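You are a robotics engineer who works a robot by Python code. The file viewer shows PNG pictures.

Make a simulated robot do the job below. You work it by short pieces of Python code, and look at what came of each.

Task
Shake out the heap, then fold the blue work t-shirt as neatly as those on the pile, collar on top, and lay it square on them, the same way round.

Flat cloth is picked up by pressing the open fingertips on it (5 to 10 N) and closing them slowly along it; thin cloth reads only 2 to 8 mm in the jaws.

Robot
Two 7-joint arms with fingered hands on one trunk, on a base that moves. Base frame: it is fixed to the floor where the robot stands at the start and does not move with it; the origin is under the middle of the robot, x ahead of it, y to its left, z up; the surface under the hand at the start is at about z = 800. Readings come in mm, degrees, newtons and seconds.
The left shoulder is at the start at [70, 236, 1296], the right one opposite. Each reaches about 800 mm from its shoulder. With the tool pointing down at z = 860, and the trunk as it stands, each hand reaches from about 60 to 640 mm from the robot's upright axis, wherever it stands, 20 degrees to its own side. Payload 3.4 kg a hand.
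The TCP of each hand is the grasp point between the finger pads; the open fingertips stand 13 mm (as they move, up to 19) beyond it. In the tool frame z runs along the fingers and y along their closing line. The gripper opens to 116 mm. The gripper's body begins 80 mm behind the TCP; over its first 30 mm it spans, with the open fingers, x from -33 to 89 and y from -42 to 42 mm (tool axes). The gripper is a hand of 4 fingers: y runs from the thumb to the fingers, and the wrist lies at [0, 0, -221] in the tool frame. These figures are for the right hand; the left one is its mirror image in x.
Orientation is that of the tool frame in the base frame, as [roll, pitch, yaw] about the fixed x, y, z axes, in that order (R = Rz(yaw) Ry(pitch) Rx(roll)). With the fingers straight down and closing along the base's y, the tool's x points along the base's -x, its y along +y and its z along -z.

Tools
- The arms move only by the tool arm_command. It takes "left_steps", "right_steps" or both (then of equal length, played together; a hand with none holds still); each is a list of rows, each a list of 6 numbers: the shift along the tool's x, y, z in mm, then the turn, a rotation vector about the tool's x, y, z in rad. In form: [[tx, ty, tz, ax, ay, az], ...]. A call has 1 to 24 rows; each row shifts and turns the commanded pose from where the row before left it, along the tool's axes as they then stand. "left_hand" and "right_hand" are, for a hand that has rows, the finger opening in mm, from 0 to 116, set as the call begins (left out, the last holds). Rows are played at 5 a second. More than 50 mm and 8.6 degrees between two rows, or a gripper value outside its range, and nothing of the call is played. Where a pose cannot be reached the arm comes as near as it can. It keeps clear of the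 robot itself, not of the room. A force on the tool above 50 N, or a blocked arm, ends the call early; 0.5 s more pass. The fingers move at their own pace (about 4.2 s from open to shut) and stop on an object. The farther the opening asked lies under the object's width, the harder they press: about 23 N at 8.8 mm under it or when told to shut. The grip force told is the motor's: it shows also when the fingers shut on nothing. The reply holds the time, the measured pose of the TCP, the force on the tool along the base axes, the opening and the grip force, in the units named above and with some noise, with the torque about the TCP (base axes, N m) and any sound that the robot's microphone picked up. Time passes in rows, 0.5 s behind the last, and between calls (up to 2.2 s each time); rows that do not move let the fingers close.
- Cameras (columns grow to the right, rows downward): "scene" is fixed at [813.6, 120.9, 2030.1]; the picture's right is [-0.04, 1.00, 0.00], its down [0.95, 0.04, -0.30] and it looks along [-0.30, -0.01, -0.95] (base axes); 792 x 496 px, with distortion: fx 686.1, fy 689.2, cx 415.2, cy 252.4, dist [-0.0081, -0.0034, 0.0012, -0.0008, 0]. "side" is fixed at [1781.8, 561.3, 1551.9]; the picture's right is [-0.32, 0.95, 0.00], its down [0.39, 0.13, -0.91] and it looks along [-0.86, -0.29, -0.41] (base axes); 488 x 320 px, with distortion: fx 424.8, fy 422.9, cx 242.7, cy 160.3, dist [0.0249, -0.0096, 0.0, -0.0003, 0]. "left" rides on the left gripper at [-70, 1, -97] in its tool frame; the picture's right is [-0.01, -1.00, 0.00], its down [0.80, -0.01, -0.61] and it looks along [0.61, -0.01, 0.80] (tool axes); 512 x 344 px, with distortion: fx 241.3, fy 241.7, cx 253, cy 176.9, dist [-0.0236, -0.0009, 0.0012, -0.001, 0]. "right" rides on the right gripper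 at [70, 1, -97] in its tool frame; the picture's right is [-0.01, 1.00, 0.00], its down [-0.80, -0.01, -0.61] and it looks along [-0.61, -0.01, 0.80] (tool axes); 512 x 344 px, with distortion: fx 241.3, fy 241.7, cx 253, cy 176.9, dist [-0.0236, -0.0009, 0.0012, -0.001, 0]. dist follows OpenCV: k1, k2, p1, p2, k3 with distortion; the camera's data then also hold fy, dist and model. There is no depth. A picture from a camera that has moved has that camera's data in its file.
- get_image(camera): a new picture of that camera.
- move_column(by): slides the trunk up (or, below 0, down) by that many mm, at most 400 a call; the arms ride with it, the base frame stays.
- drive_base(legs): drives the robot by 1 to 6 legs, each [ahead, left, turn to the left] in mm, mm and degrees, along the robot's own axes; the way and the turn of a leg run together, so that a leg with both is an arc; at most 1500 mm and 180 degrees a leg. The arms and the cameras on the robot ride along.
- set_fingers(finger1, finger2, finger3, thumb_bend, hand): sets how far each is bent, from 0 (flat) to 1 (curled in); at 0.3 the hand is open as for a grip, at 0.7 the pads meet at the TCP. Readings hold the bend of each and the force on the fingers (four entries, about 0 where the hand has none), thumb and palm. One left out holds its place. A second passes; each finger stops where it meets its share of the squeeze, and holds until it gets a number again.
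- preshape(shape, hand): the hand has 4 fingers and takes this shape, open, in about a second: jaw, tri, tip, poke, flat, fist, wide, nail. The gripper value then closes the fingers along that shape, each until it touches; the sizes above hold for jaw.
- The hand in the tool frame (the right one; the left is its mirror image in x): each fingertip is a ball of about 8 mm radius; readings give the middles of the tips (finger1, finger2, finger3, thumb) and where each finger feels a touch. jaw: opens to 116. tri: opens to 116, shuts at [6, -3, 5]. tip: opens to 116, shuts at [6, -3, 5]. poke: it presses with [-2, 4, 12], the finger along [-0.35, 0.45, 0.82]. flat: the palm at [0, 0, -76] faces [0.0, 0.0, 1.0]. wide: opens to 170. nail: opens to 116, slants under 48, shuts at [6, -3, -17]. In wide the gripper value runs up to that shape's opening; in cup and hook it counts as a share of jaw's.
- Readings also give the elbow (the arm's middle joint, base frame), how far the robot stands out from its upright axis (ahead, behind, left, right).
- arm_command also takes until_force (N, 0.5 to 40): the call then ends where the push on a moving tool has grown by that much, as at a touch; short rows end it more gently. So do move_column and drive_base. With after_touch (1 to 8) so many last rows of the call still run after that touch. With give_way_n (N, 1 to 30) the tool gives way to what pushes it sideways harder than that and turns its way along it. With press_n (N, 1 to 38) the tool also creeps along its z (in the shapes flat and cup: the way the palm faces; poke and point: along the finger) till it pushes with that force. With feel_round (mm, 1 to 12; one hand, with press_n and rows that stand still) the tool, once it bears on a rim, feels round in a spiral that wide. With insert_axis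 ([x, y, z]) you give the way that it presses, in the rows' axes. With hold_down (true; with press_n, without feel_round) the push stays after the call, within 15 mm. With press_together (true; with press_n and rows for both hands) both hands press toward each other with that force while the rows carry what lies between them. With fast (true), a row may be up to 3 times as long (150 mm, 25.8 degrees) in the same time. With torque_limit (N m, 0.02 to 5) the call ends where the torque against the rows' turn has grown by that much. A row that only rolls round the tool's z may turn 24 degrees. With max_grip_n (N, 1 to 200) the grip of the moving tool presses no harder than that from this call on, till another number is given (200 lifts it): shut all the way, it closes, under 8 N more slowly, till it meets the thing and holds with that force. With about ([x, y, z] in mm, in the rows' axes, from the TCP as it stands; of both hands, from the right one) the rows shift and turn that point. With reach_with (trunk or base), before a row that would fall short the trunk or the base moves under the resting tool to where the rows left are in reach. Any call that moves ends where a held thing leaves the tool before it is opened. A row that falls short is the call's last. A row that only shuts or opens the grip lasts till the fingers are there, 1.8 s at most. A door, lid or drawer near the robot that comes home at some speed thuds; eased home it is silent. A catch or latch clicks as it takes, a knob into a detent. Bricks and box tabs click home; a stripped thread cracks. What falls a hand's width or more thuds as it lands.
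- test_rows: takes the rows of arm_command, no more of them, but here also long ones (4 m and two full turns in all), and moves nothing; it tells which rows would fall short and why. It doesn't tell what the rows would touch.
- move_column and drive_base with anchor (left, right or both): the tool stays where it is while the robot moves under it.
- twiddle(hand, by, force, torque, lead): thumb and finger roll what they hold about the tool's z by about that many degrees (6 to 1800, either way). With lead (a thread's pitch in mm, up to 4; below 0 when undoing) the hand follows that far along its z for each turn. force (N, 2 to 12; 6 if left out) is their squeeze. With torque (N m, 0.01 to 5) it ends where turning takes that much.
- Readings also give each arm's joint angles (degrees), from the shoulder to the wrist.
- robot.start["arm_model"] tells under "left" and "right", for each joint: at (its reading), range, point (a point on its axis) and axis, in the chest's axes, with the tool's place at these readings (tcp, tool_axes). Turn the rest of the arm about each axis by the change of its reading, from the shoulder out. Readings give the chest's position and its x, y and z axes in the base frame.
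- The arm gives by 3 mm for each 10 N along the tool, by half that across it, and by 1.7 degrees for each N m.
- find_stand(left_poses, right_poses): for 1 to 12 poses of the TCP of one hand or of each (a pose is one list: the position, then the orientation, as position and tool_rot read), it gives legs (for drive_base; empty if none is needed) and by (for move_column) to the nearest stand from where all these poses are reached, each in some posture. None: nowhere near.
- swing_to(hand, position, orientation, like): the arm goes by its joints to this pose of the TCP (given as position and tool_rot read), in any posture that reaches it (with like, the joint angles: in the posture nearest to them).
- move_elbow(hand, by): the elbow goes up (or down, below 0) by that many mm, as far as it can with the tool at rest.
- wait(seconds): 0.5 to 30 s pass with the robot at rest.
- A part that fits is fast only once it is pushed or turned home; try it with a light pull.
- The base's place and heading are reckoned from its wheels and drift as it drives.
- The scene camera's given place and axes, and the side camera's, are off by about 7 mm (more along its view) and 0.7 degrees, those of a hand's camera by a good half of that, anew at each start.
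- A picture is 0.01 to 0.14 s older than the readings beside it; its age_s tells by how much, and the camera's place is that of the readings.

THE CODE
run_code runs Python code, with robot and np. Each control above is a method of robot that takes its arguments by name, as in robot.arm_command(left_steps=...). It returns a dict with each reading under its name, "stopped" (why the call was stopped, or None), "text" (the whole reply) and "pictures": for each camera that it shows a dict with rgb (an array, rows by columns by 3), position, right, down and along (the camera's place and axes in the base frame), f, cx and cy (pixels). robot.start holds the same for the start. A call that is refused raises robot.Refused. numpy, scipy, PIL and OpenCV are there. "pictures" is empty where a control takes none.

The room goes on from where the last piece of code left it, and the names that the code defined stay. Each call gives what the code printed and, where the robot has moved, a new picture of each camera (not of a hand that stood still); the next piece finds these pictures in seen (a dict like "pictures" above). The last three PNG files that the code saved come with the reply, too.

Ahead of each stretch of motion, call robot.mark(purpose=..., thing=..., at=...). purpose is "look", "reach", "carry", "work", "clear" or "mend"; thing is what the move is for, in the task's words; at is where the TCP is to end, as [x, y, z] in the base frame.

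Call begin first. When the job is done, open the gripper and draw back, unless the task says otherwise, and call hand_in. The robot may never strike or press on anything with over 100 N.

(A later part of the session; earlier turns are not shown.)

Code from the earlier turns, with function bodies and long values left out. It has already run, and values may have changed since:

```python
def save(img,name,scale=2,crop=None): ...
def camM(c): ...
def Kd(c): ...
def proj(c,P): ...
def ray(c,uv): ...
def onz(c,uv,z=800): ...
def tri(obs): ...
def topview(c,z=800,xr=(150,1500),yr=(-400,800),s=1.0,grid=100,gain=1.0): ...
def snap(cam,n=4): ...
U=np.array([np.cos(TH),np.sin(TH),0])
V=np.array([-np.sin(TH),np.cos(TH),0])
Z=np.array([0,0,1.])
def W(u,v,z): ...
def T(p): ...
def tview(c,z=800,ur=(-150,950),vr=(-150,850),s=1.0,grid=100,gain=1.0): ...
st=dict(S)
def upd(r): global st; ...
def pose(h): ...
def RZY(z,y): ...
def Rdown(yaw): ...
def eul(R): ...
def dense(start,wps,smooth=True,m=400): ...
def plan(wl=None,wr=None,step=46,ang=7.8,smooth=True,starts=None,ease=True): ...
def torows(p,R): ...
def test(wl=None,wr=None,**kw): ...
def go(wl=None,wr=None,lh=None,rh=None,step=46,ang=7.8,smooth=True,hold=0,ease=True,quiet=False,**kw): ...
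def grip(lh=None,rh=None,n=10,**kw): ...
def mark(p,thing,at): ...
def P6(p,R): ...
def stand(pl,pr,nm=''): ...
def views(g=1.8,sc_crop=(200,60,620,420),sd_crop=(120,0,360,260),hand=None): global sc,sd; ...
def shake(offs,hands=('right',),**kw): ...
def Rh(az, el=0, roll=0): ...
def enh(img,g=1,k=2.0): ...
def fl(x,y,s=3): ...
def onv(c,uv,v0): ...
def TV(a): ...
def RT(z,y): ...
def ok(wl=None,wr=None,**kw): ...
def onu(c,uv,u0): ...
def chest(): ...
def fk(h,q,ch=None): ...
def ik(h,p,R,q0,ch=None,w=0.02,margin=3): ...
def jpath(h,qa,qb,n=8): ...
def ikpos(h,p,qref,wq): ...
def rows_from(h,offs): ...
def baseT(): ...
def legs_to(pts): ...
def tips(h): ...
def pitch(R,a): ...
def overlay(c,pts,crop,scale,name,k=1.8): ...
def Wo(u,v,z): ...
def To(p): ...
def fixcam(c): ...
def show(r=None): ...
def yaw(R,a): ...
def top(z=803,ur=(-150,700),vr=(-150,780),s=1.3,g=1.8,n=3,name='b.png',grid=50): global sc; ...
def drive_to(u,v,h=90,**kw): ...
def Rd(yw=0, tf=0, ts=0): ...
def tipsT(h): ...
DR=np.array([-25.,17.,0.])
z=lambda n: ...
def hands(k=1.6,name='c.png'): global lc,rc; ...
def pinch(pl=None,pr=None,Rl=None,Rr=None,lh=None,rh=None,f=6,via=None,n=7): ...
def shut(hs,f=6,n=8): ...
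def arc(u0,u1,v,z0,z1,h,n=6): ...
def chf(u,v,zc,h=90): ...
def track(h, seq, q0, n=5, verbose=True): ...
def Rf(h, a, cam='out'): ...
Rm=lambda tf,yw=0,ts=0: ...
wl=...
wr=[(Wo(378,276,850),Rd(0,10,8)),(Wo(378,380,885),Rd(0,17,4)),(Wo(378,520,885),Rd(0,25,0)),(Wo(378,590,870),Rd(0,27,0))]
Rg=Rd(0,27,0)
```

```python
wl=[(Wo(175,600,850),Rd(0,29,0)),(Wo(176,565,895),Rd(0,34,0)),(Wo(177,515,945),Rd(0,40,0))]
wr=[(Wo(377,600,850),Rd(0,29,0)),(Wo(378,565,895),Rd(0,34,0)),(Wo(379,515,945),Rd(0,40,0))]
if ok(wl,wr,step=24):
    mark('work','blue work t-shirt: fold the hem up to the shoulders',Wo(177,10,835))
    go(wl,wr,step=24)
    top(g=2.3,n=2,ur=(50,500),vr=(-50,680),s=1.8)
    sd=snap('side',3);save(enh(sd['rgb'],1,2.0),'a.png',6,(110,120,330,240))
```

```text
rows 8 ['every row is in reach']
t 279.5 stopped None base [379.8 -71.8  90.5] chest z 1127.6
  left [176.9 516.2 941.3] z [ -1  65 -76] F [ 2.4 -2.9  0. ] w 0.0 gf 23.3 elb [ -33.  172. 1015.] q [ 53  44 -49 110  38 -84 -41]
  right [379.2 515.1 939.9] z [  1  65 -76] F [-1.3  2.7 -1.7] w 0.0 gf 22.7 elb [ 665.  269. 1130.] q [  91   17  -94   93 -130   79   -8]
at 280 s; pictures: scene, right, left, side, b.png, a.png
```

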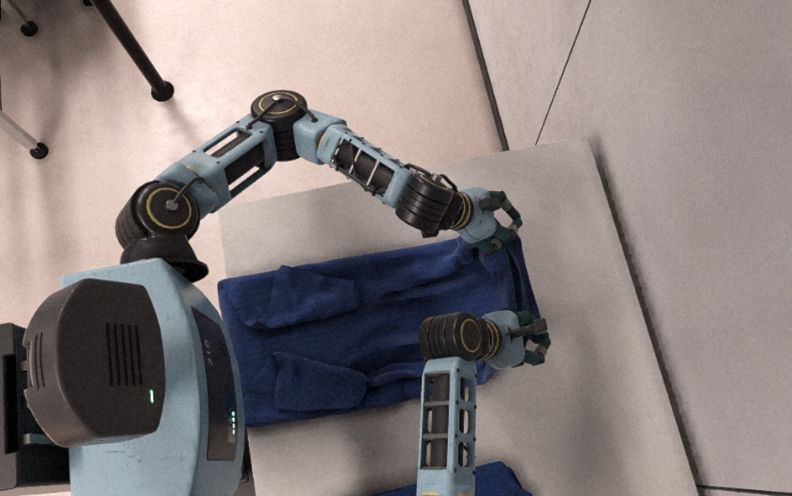

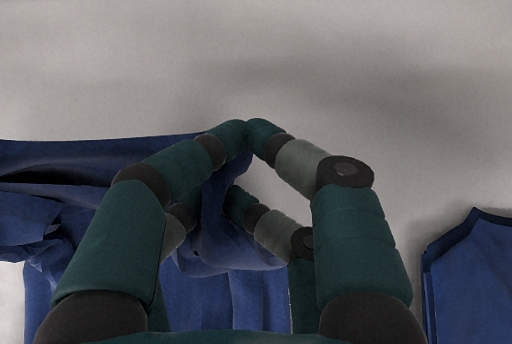

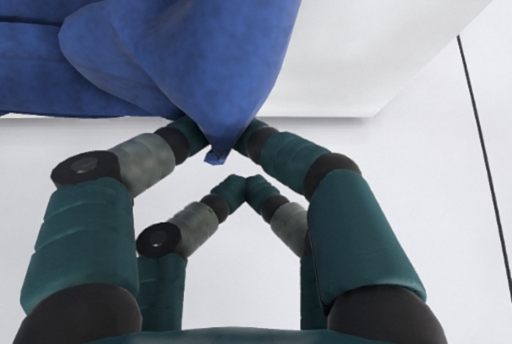

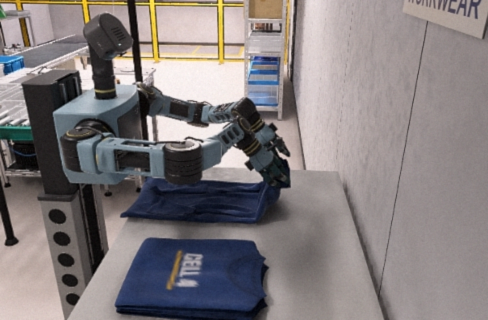

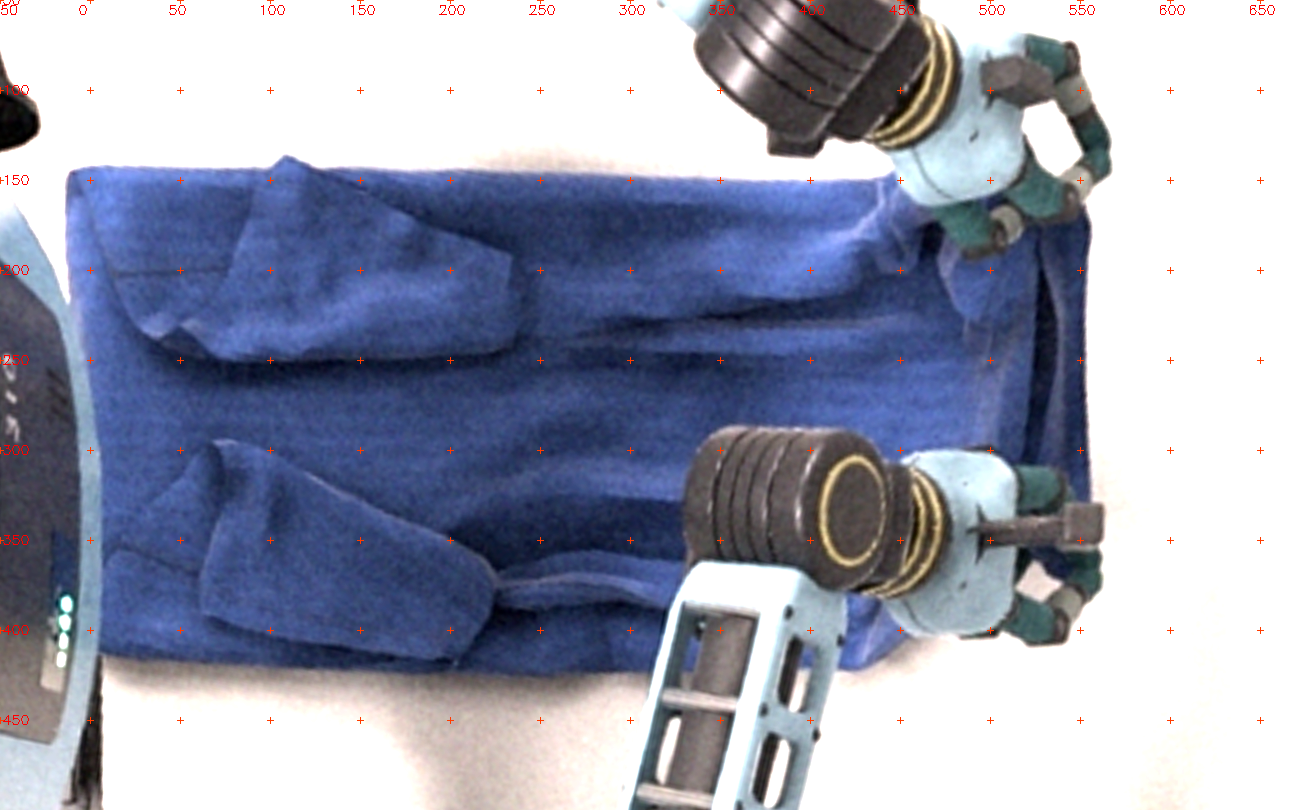

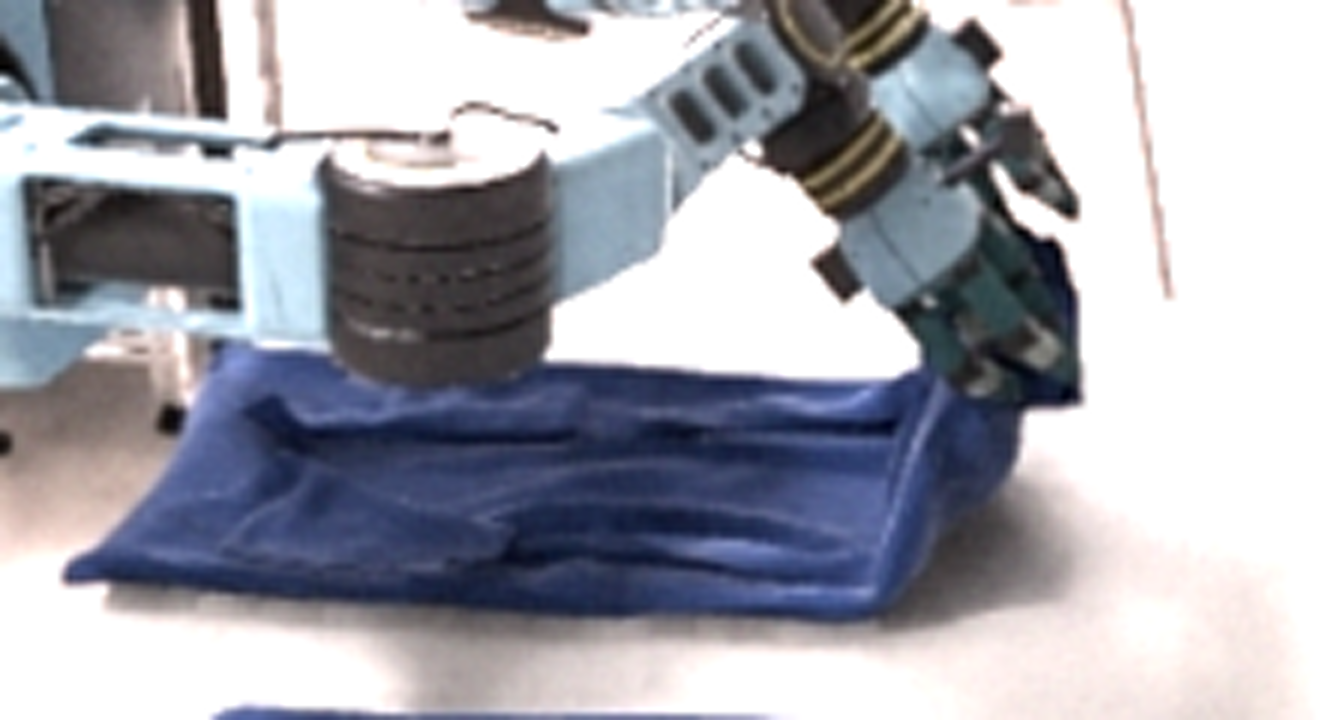

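```python
wl=[(Wo(177,455,990),Rd(0,45,0))];wr=[(Wo(379,455,990),Rd(0,45,0))]
if ok(wl,wr,step=26):
    go(wl,wr,step=26,quiet=True)
    drive_to(380,-262,90.5)
    top(g=2.3,n=2,ur=(50,500),vr=(-100,630),s=1.8)
    sd=snap('side',3);save(enh(sd['rgb'],1,2.0),'a.png',6,(90,120,310,240))
```

```text
rows 5 ['every row is in reach']
t 283.1 stopped None base [ 380.3 -265.7   90.7] chest z 1127.6
  left [177.  260.8 991. ] z [  0  71 -71] F [ 2.2 -2.6  0.3] w 0.0 gf 23.8 elb [ -62.  -44. 1028.] q [ 51  52 -44 129  40 -90 -35]
  right [379.3 260.6 991.4] z [  0  71 -71] F [-1.5  2.8 -1.5] w 0.0 gf 23.0 elb [ 683.   71. 1153.] q [  96   21  -92  110 -130   89    1]
at 283 s; pictures: scene, right, left, side, b.png, a.png
```

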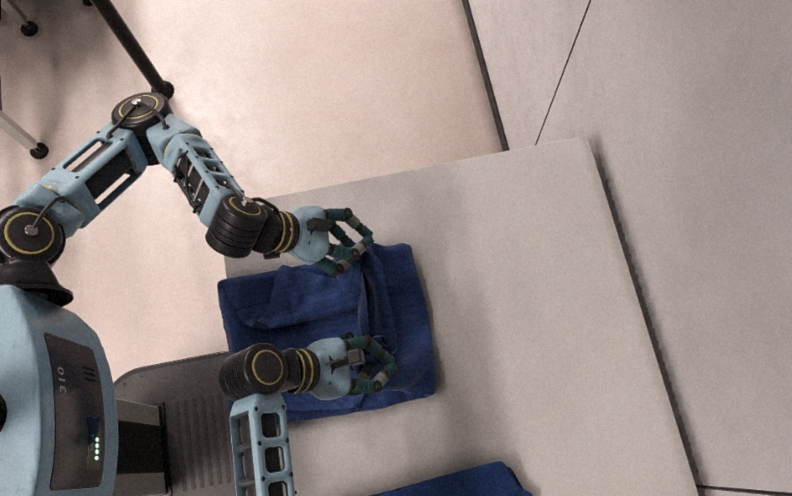

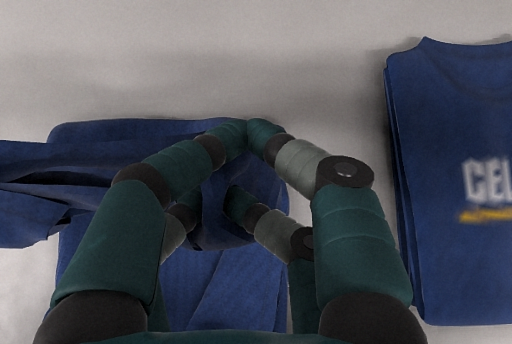

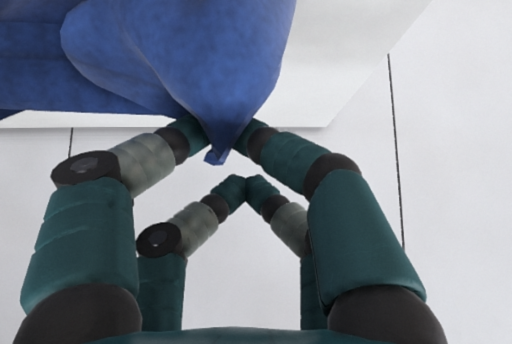

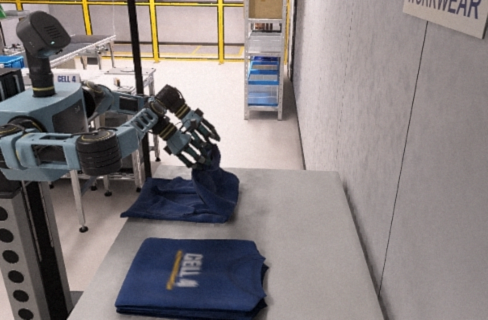

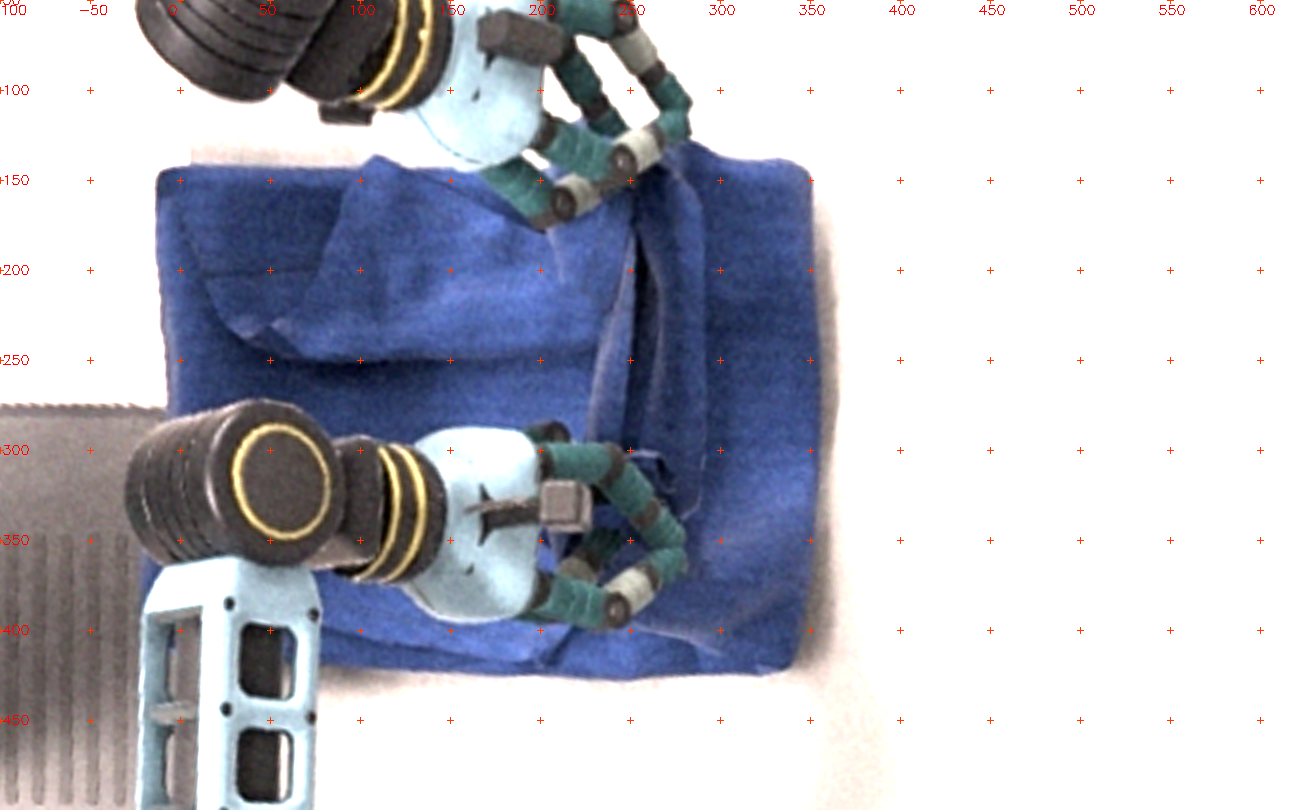

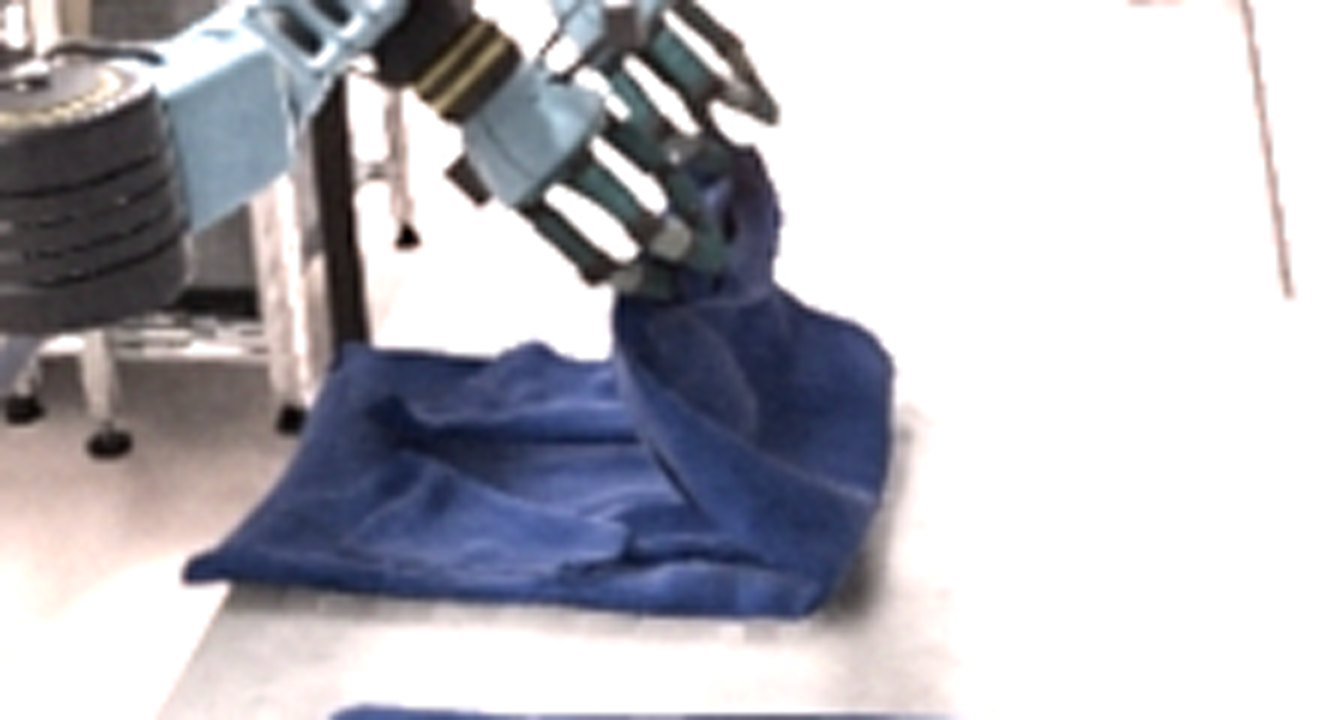

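```python
drive_to(380,-412,90.5)
def Rs(h,az,el,roll):
    s=1 if h=='left' else -1
    a,e,r=np.radians([az,el,roll])
    d=s*np.cos(a)*U+np.sin(a)*V            # level heading of the tool
    zt=np.cos(e)*d+np.sin(e)*Z
    up=-np.sin(e)*d+np.cos(e)*Z
    near=s*np.sin(a)*U-np.cos(a)*V         # level, toward the robot when the tool points inward
    x=np.cos(r)*up+np.sin(r)*near
    return RZY(zt,np.cross(zt,x))
print((Rs('left',90,-45,0)*Rd(0,45,0).inv()).magnitude(),(Rs('right',90,-45,0)*Rd(0,45,0).inv()).magnitude())
def tcp_for(pin,R): return Wo(*pin)-R.apply([-19,0,6])
b=baseT()+DR;B=(b[0],b[1],st['chest position'][2],b[2])
path=[((0,90,960),(65,-36,0)),((0,72,940),(35,-28,8)),((2,52,910),(12,-24,35)),((6,28,872),(3,-25,62)),((10,8,842),(0,-27,80))]
WP={}
for h,u,s in(('left',177,-1),('right',379,1)):
    p,R=pose(h);print(To(p+R.apply([-19,0,6])))
    WP[h]=[(tcp_for((u+s*q[0],q[1],q[2]),Rs(h,*o)),Rs(h,*o)) for q,o in path]
    track(h,[('now',To(p),R,B)]+[(str(i),To(w[0]),w[1],B) for i,w in enumerate(WP[h])],st[h+'_joint angles'])
ok(WP['left'],WP['right'])
top(g=2.3,n=2,ur=(50,500),vr=(-100,630),s=1.8)
sd=snap('side',3);save(enh(sd['rgb'],1,2.0),'a.png',6,(70,120,290,240))
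```

```text
t 285.4 stopped None base [ 378.6 -414.5   90.5] chest z 1127.6
  left [177.4 114.9 989.7] z [  0  71 -71] F [ 2.5 -3.1  0.4] w 0.0 gf 23.2 elb [ -62. -191. 1028.] q [ 51  52 -44 128  40 -90 -35]
  right [379.4 114.5 990. ] z [  0  70 -71] F [-1.6  2.9 -1.4] w 0.0 gf 23.2 elb [ 684.  -78. 1153.] q [  96   21  -92  110 -130   88    1]
8.326672684688673e-17 1.1443916996305594e-16
[177.4 105.7 972. ]
l now      [ 51  51 -44 127  40 -90 -36] err 0.0 elb [ -59. -193. 1028.]
l 0        [ 37  73 -38 132  53 -52 -56] err 0.0 elb [-114. -275. 1064.]
l 1        [  25   81  -34  120  116  -32 -140] err 0.0 elb [-126. -306. 1086.]
l 2        [  10   33    7  112   90  -90 -169] err 38.8 elb [  -9. -283.  909.]
l 3        [ 114   82 -144  132   74  -10 -169] err 105.8 elb [-127. -294. 1129.]
l 4        [ 105   70 -143   98   -8   55 -109] err 107.4 elb [-109. -239. 1136.]
[379.4 105.3 972.4]
r now      [  95   21  -92  108 -130   88    0] err 0.0 elb [ 682.  -81. 1152.]
r 0        [  93   37  -96  124 -143   65  -13] err 0.0 elb [ 753. -109. 1137.]
r 1        [  96   51 -110  124 -143   22  -43] err 0.0 elb [ 808. -151. 1140.]
r 2        [ 107   47 -130  113 -159  -15  -63] err 0.0 elb [ 797. -145. 1169.]
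r 3        [ 103   45 -135  110 -161  -24  -96] err 0.0 elb [ 790. -136. 1157.]
r 4        [ 101   43 -137  109 -161  -24 -119] err 0.0 elb [ 787. -133. 1147.]
rows 22 ['left hand would fall short: row 14, 15, 16, 17, 18, 19, 20, 21, 22 (row 14: joint 7 at its end (1 is at the shoulder); short by 8.0 mm and 8.0 degrees; another posture of the arm reaches the last pose; with reach_with the robot looks for a place from which the rows are in reach)']
at 285 s; pictures: scene, right, left, side, b.png, a.png
```

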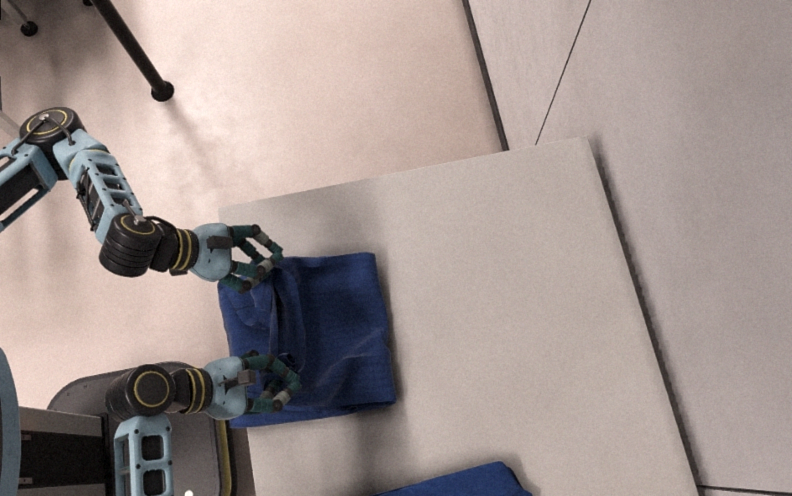

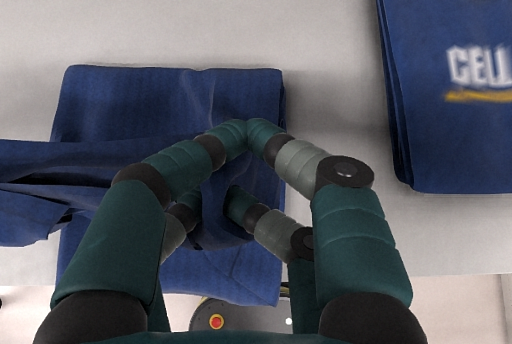

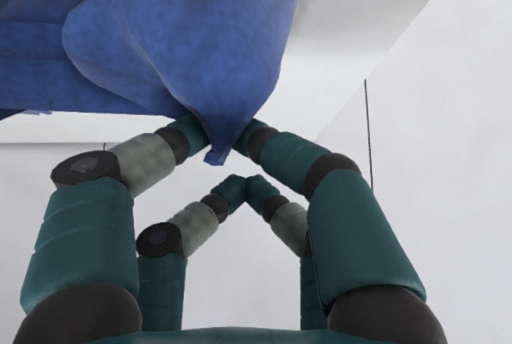

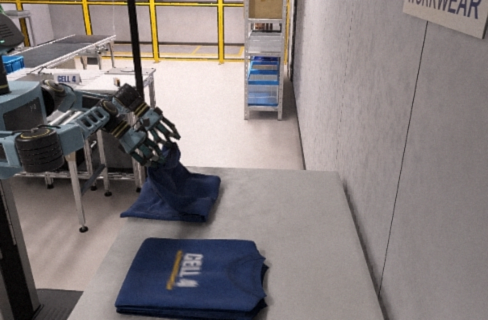

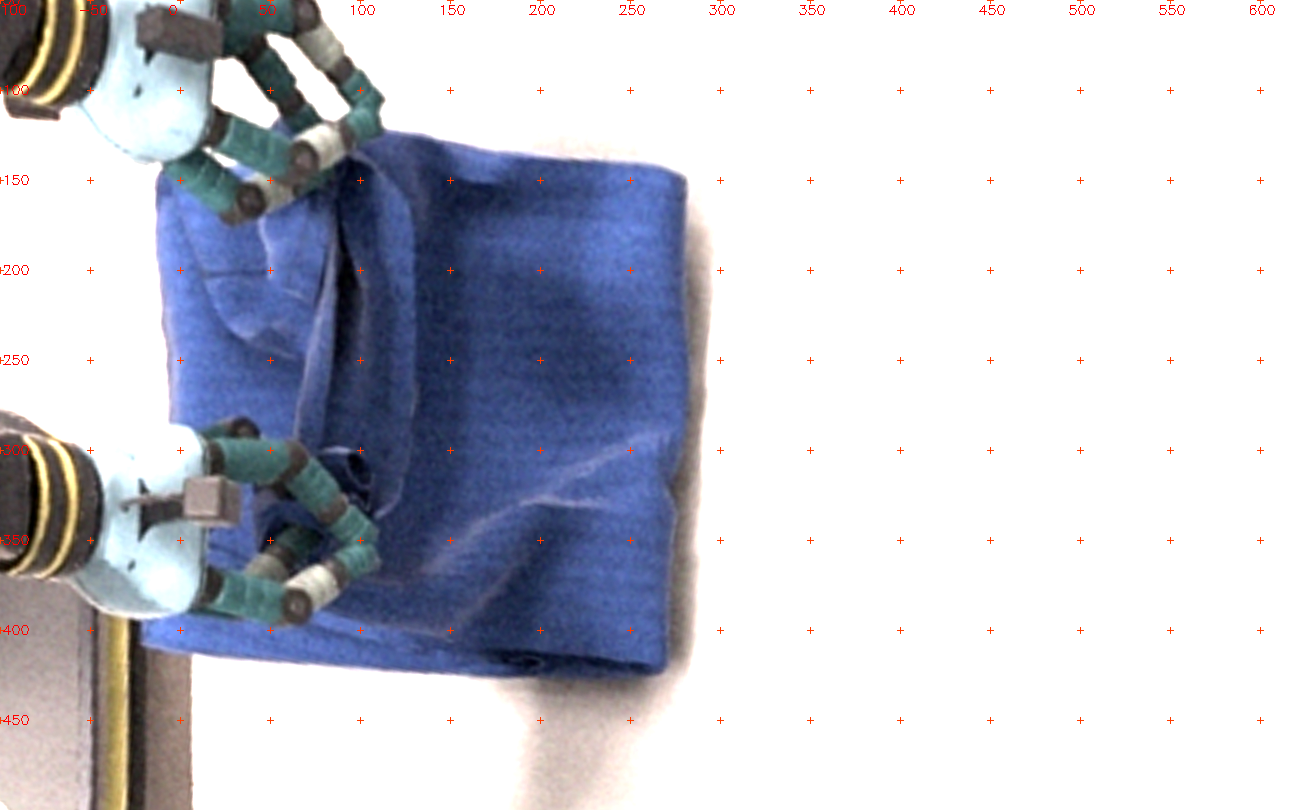

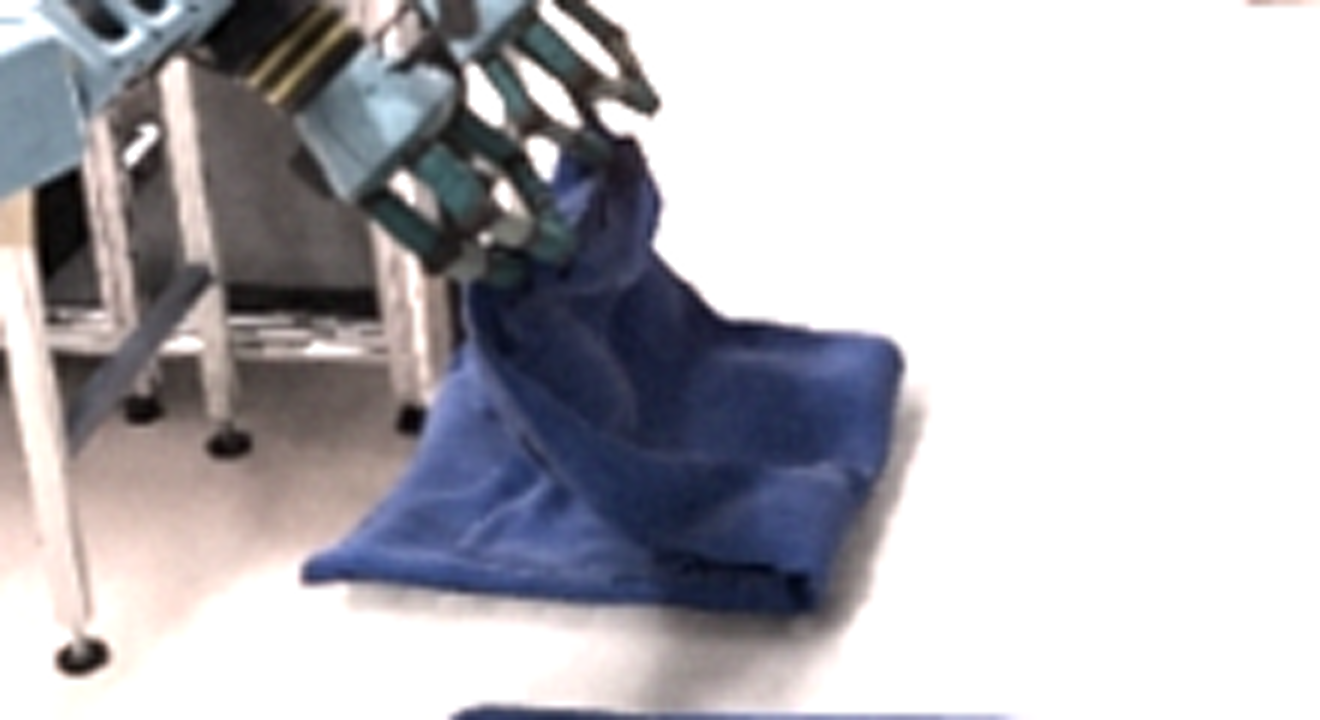

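```python
R50=Rd(0,50,0)
wl=[(tcp_for((176,205,985),R50),R50)];wr=[(tcp_for((381,205,985),R50),R50)]
if ok(wl,wr,step=26):
    mark('mend','blue work t-shirt: roll the half fold back',wl[0][0])
    go(wl,wr,step=26)
    top(g=2.3,n=2,ur=(50,500),vr=(-100,630),s=1.8)
    sd=snap('side',3);save(enh(sd['rgb'],1,2.0),'a.png',6,(70,120,290,240))
```

```text
rows 5 ['every row is in reach']
t 287.2 stopped None base [ 378.6 -414.5   90.5] chest z 1127.6
  left [ 175.8  212.  1003.8] z [  0  77 -64] F [ 2.4 -3.2 -0.1] w 0.0 gf 22.9 elb [ -27. -154. 1028.] q [ 58  42 -47 108  34 -81 -43]
  right [ 381.2  212.1 1003.5] z [  0  77 -64] F [-1.3  2.8 -1.2] w 0.0 gf 22.6 elb [ 665.  -73. 1151.] q [  95   17  -93   91 -134   77  -10]
at 287 s; pictures: scene, right, left, side, b.png, a.png
```

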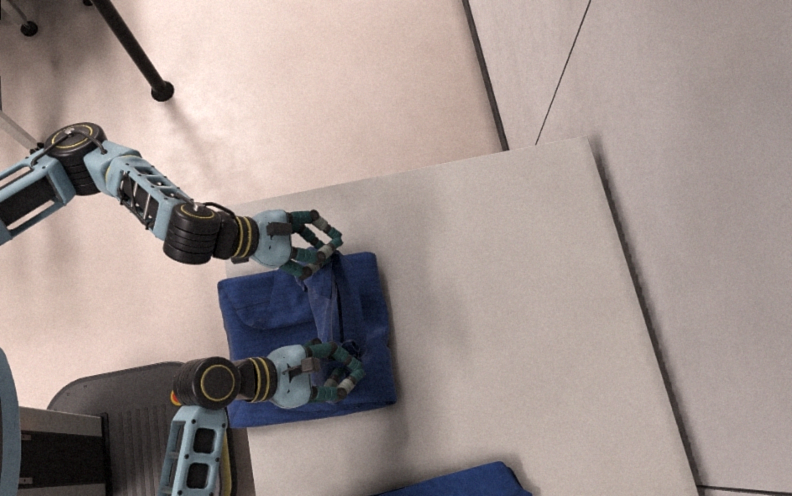

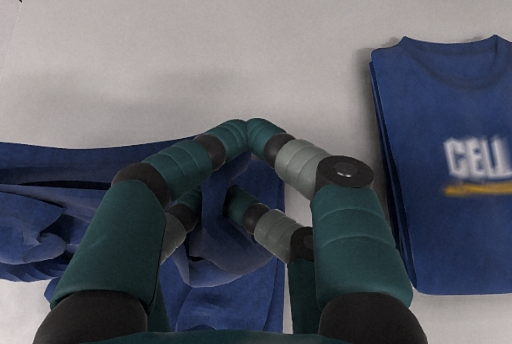

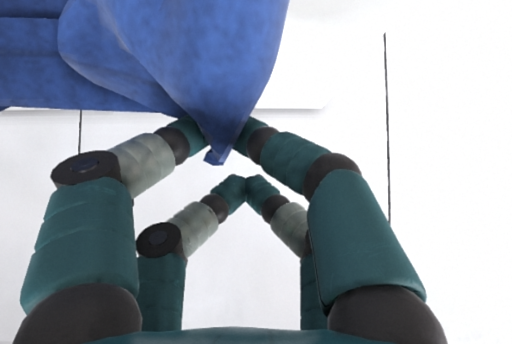

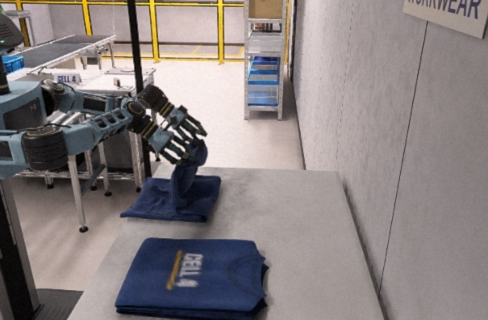

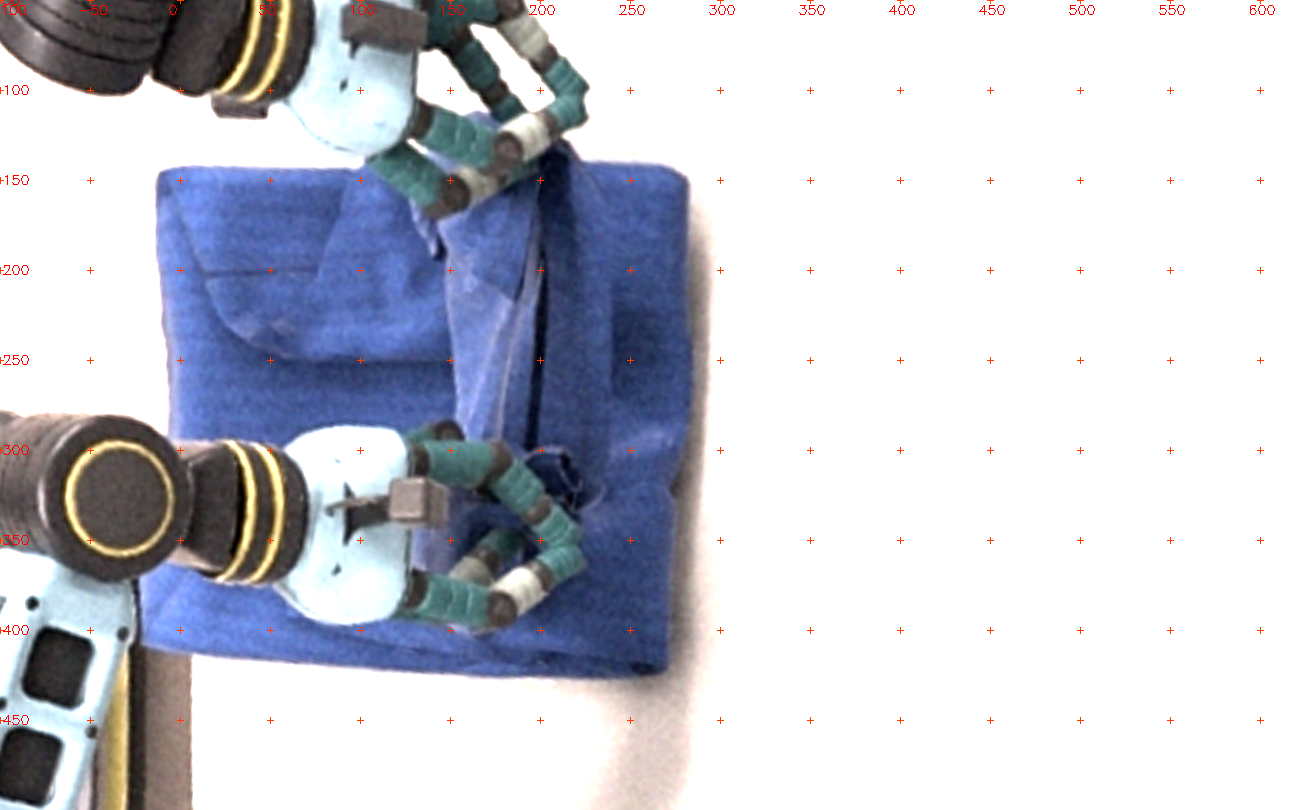

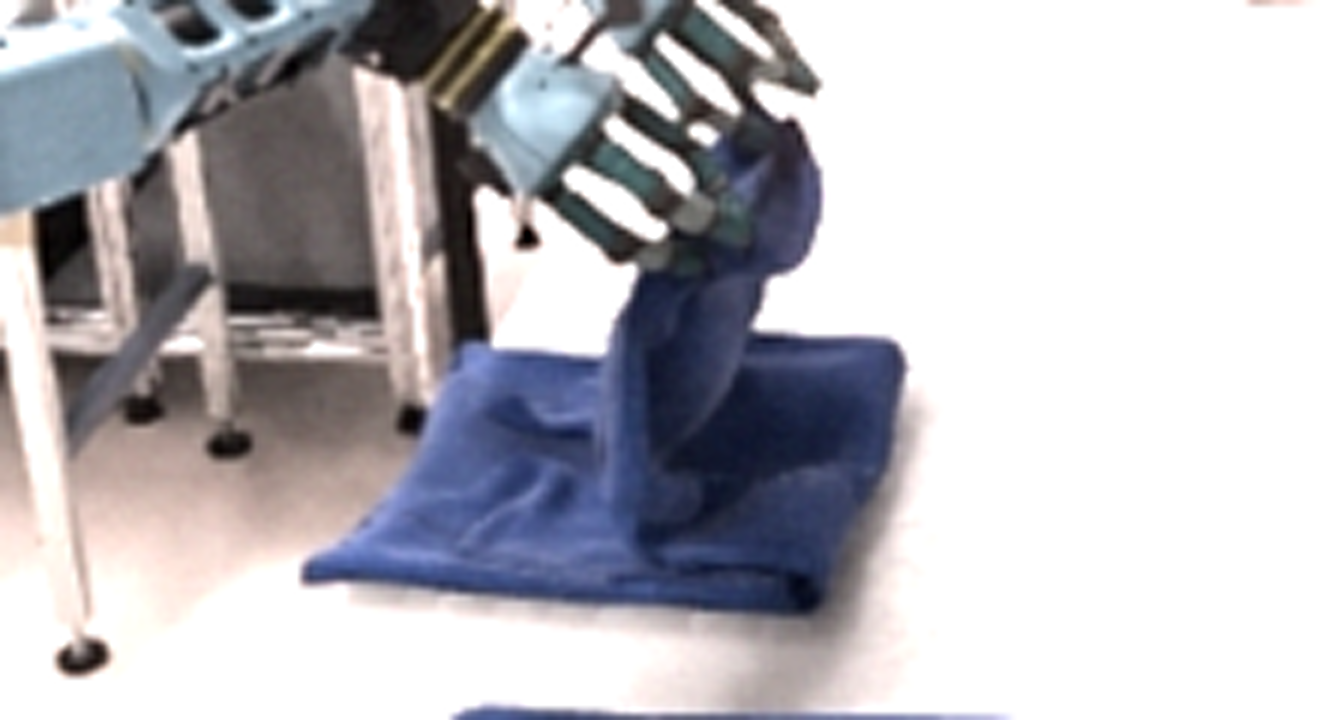

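```python
def wp(u,L): return [(tcp_for((u,v,zz),R),R) for v,zz,R in L]
for tf in (62,70):
  for vv in (350,370):
    L=[(270,1050,Rd(0,56,0)),(vv,1060,Rd(0,tf,0))]
    print(tf,vv);ok(wp(176,L),wp(381,L))
for tf,yw in ((70,0),(80,0),(80,15),(90,15),(90,0)):
    L=lambda s:[(270,1050,Rd(0,56,0)),(350,1060,Rd(0,66,0)),(200,980,Rd(0,66,0)),(100,900,yaw(Rd(0,(66+tf)/2,0),s*yw/2)),(19,830,yaw(Rd(0,tf,0),s*yw))]
    print('end',tf,yw);ok(wp(176,L(0)),wp(381,L(1)))
```

```text
62 350
rows 5 ['every row is in reach']
62 370
rows 6 ['every row is in reach']
70 350
rows 5 ['every row is in reach']
70 370
rows 6 ['every row is in reach']
end 70 0
rows 14 ['every row is in reach']
end 80 0
rows 14 ['every row is in reach']
end 80 15
rows 14 ['right hand would fall short: row 13, 14 (row 13: joint 3, 5 at its end (1 is at the shoulder); short by 20.0 mm and 2.0 degrees; another posture of the arm reaches the last pose; with reach_with the robot looks for a place from which the rows are in reach)']
end 90 15
rows 14 ['right hand would fall short: row 12, 13, 14 (row 12: joint 3, 5 at its end (1 is at the shoulder); short by 5.0 mm and 1.0 degrees; another posture of the arm reaches the last pose; with reach_with the robot looks for a place from which the rows are in reach)']
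end 90 0
rows 14 ['right hand would fall short: row 14 (row 14: joint 3, 6 at its end (1 is at the shoulder); short by 12.0 mm and 1.0 degrees; another posture of the arm reaches the last pose; with reach_with the robot looks for a place from which the rows are in reach)']
at 287 s; pictures: scene, side
```

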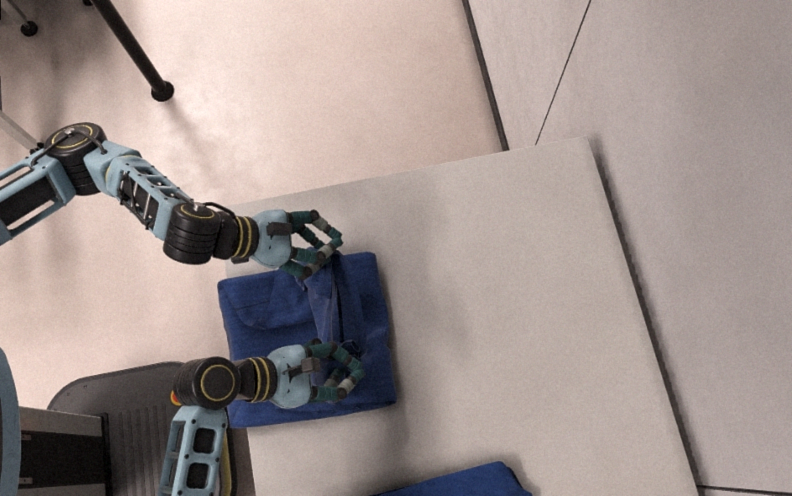

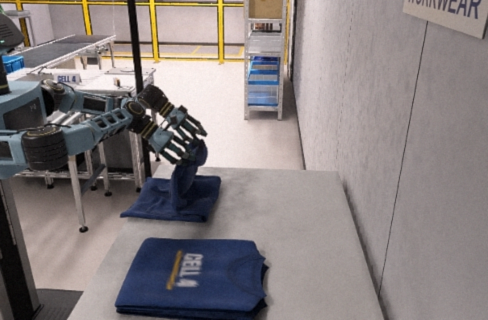

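```python
L=[(245,1060,Rd(0,56,0)),(300,1095,Rd(0,62,0)),(372,1062,Rd(0,68,0))]
wl,wr=wp(176,L),wp(381,L)
if ok(wl,wr,step=26):
    mark('mend','blue work t-shirt: roll the half fold back',wl[-1][0])
    go(wl,wr,step=26)
    top(g=2.3,n=2,ur=(50,500),vr=(-100,630),s=1.8)
    sd=snap('side',3);save(enh(sd['rgb'],1,2.0),'a.png',6,(70,110,290,240))
```

```text
rows 10 ['every row is in reach']
t 290.0 stopped None base [ 378.6 -414.5   90.5] chest z 1127.6
  left [ 176.3  373.9 1082. ] z [  0  93 -38] F [ 2.  -3.6  0.1] w 0.0 gf 23.6 elb [  52.  -94. 1065.] q [ 72  24 -49  67  23 -54 -54]
  right [ 381.1  374.  1082.9] z [  0  93 -37] F [-2.   3.5 -0.7] w 0.0 gf 23.2 elb [ 573.  -72. 1153.] q [  96   -2  -93   42 -143   50  -23]
at 290 s; pictures: scene, right, left, side, b.png, a.png
```

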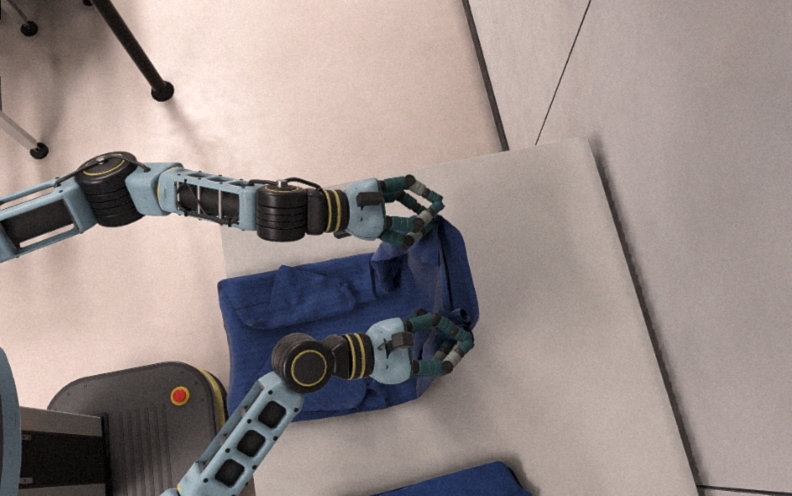

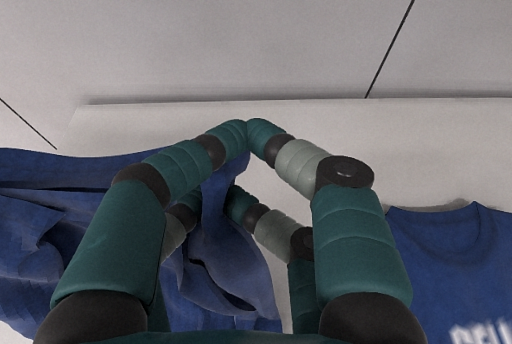

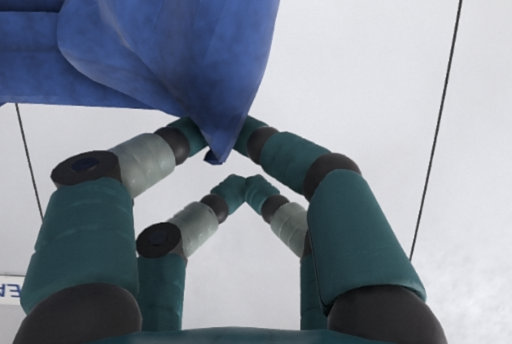

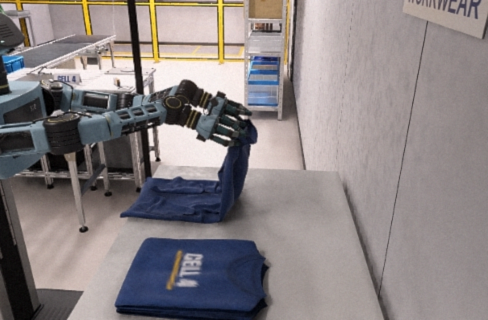

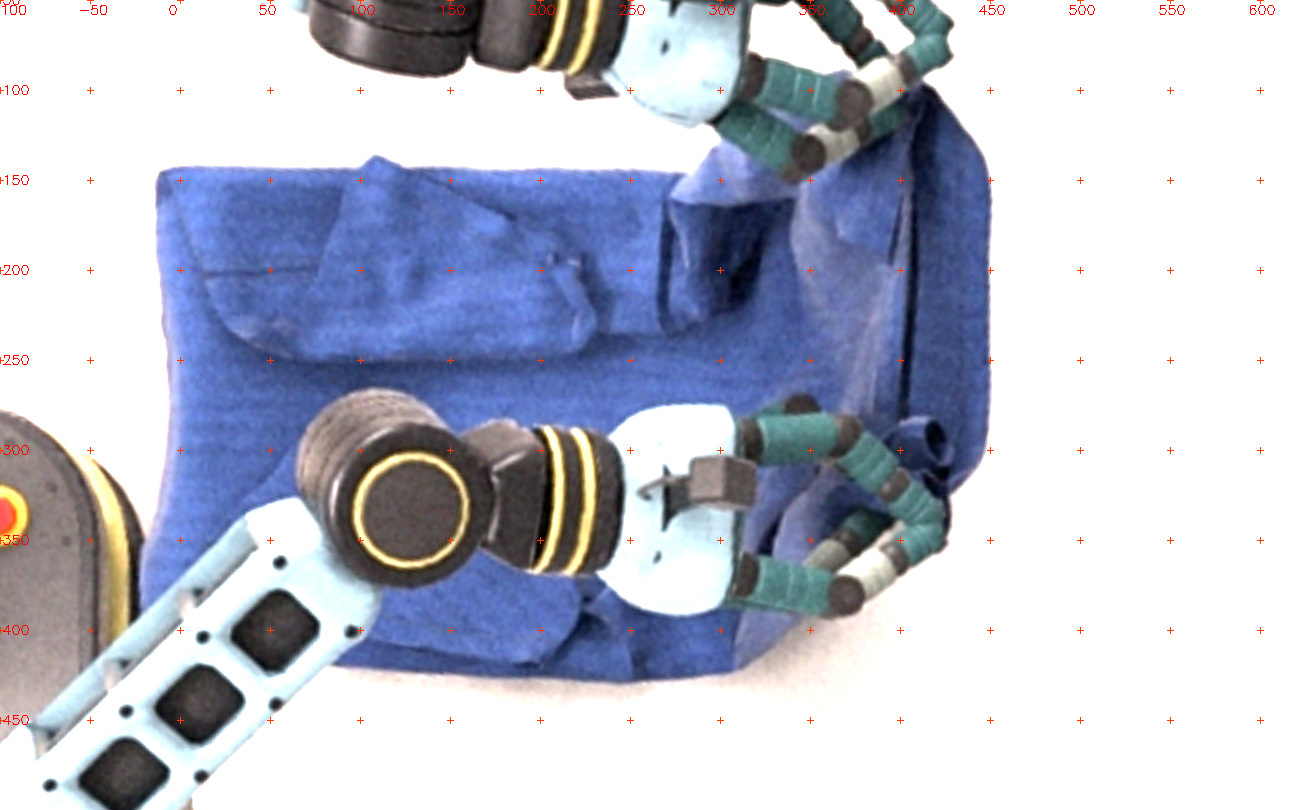

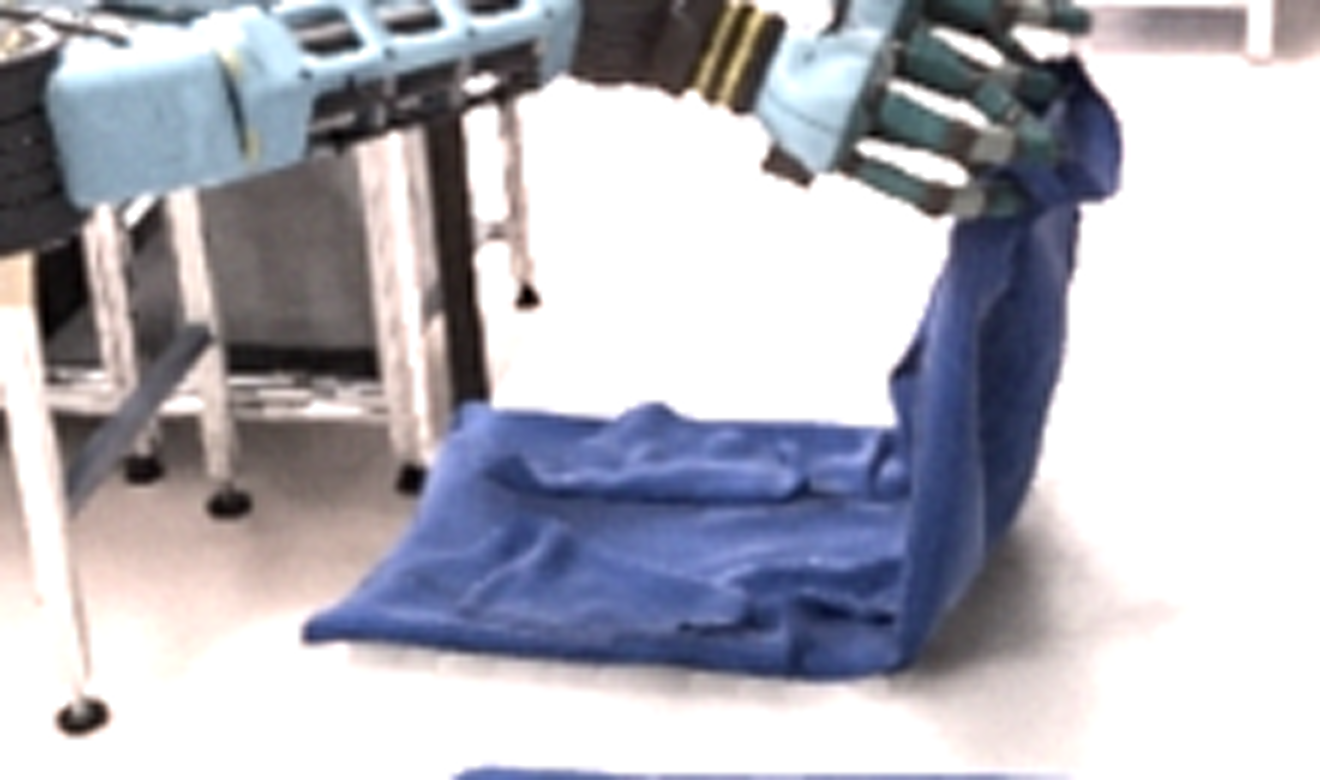

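```python
L=[(362,1032,Rd(0,68,0)),(310,1008,Rd(0,68,0)),(205,962,Rd(0,70,0)),(105,897,Rd(0,75,0))]
wl,wr=wp(175,L),wp(382,L)
if ok(wl+wp(174,[(19,835,Rd(0,80,0))]),wr+wp(383,[(19,835,Rd(0,80,0))]),step=28):
    mark('work','blue work t-shirt: fold the hem up to the shoulders',Wo(175,20,853))
    go(wl,wr,step=28)
    top(g=2.3,n=2,ur=(50,500),vr=(-100,630),s=1.8)
    sd=snap('side',3);save(enh(sd['rgb'],1,2.0),'a.png',6,(70,110,290,240))
```

```text
rows 17 ['every row is in reach']
t 294.1 stopped None base [ 378.6 -414.5   90.5] chest z 1128.5
  left [174.2 103.9 916.8] z [  0  97 -26] F [ 2.2 -2.9  0.4] w 0.0 gf 23.2 elb [ -81. -278.  984.] q [ 19  59 -51 134 -22 -63 -10]
  right [383.3 103.5 916.5] z [ -1  96 -26] F [-2.1  4.  -1.1] w 0.0 gf 23.2 elb [ 624.  -70. 1162.] q [ 101    7 -128  115 -164   93   40]
at 294 s; pictures: scene, right, left, side, b.png, a.png
```

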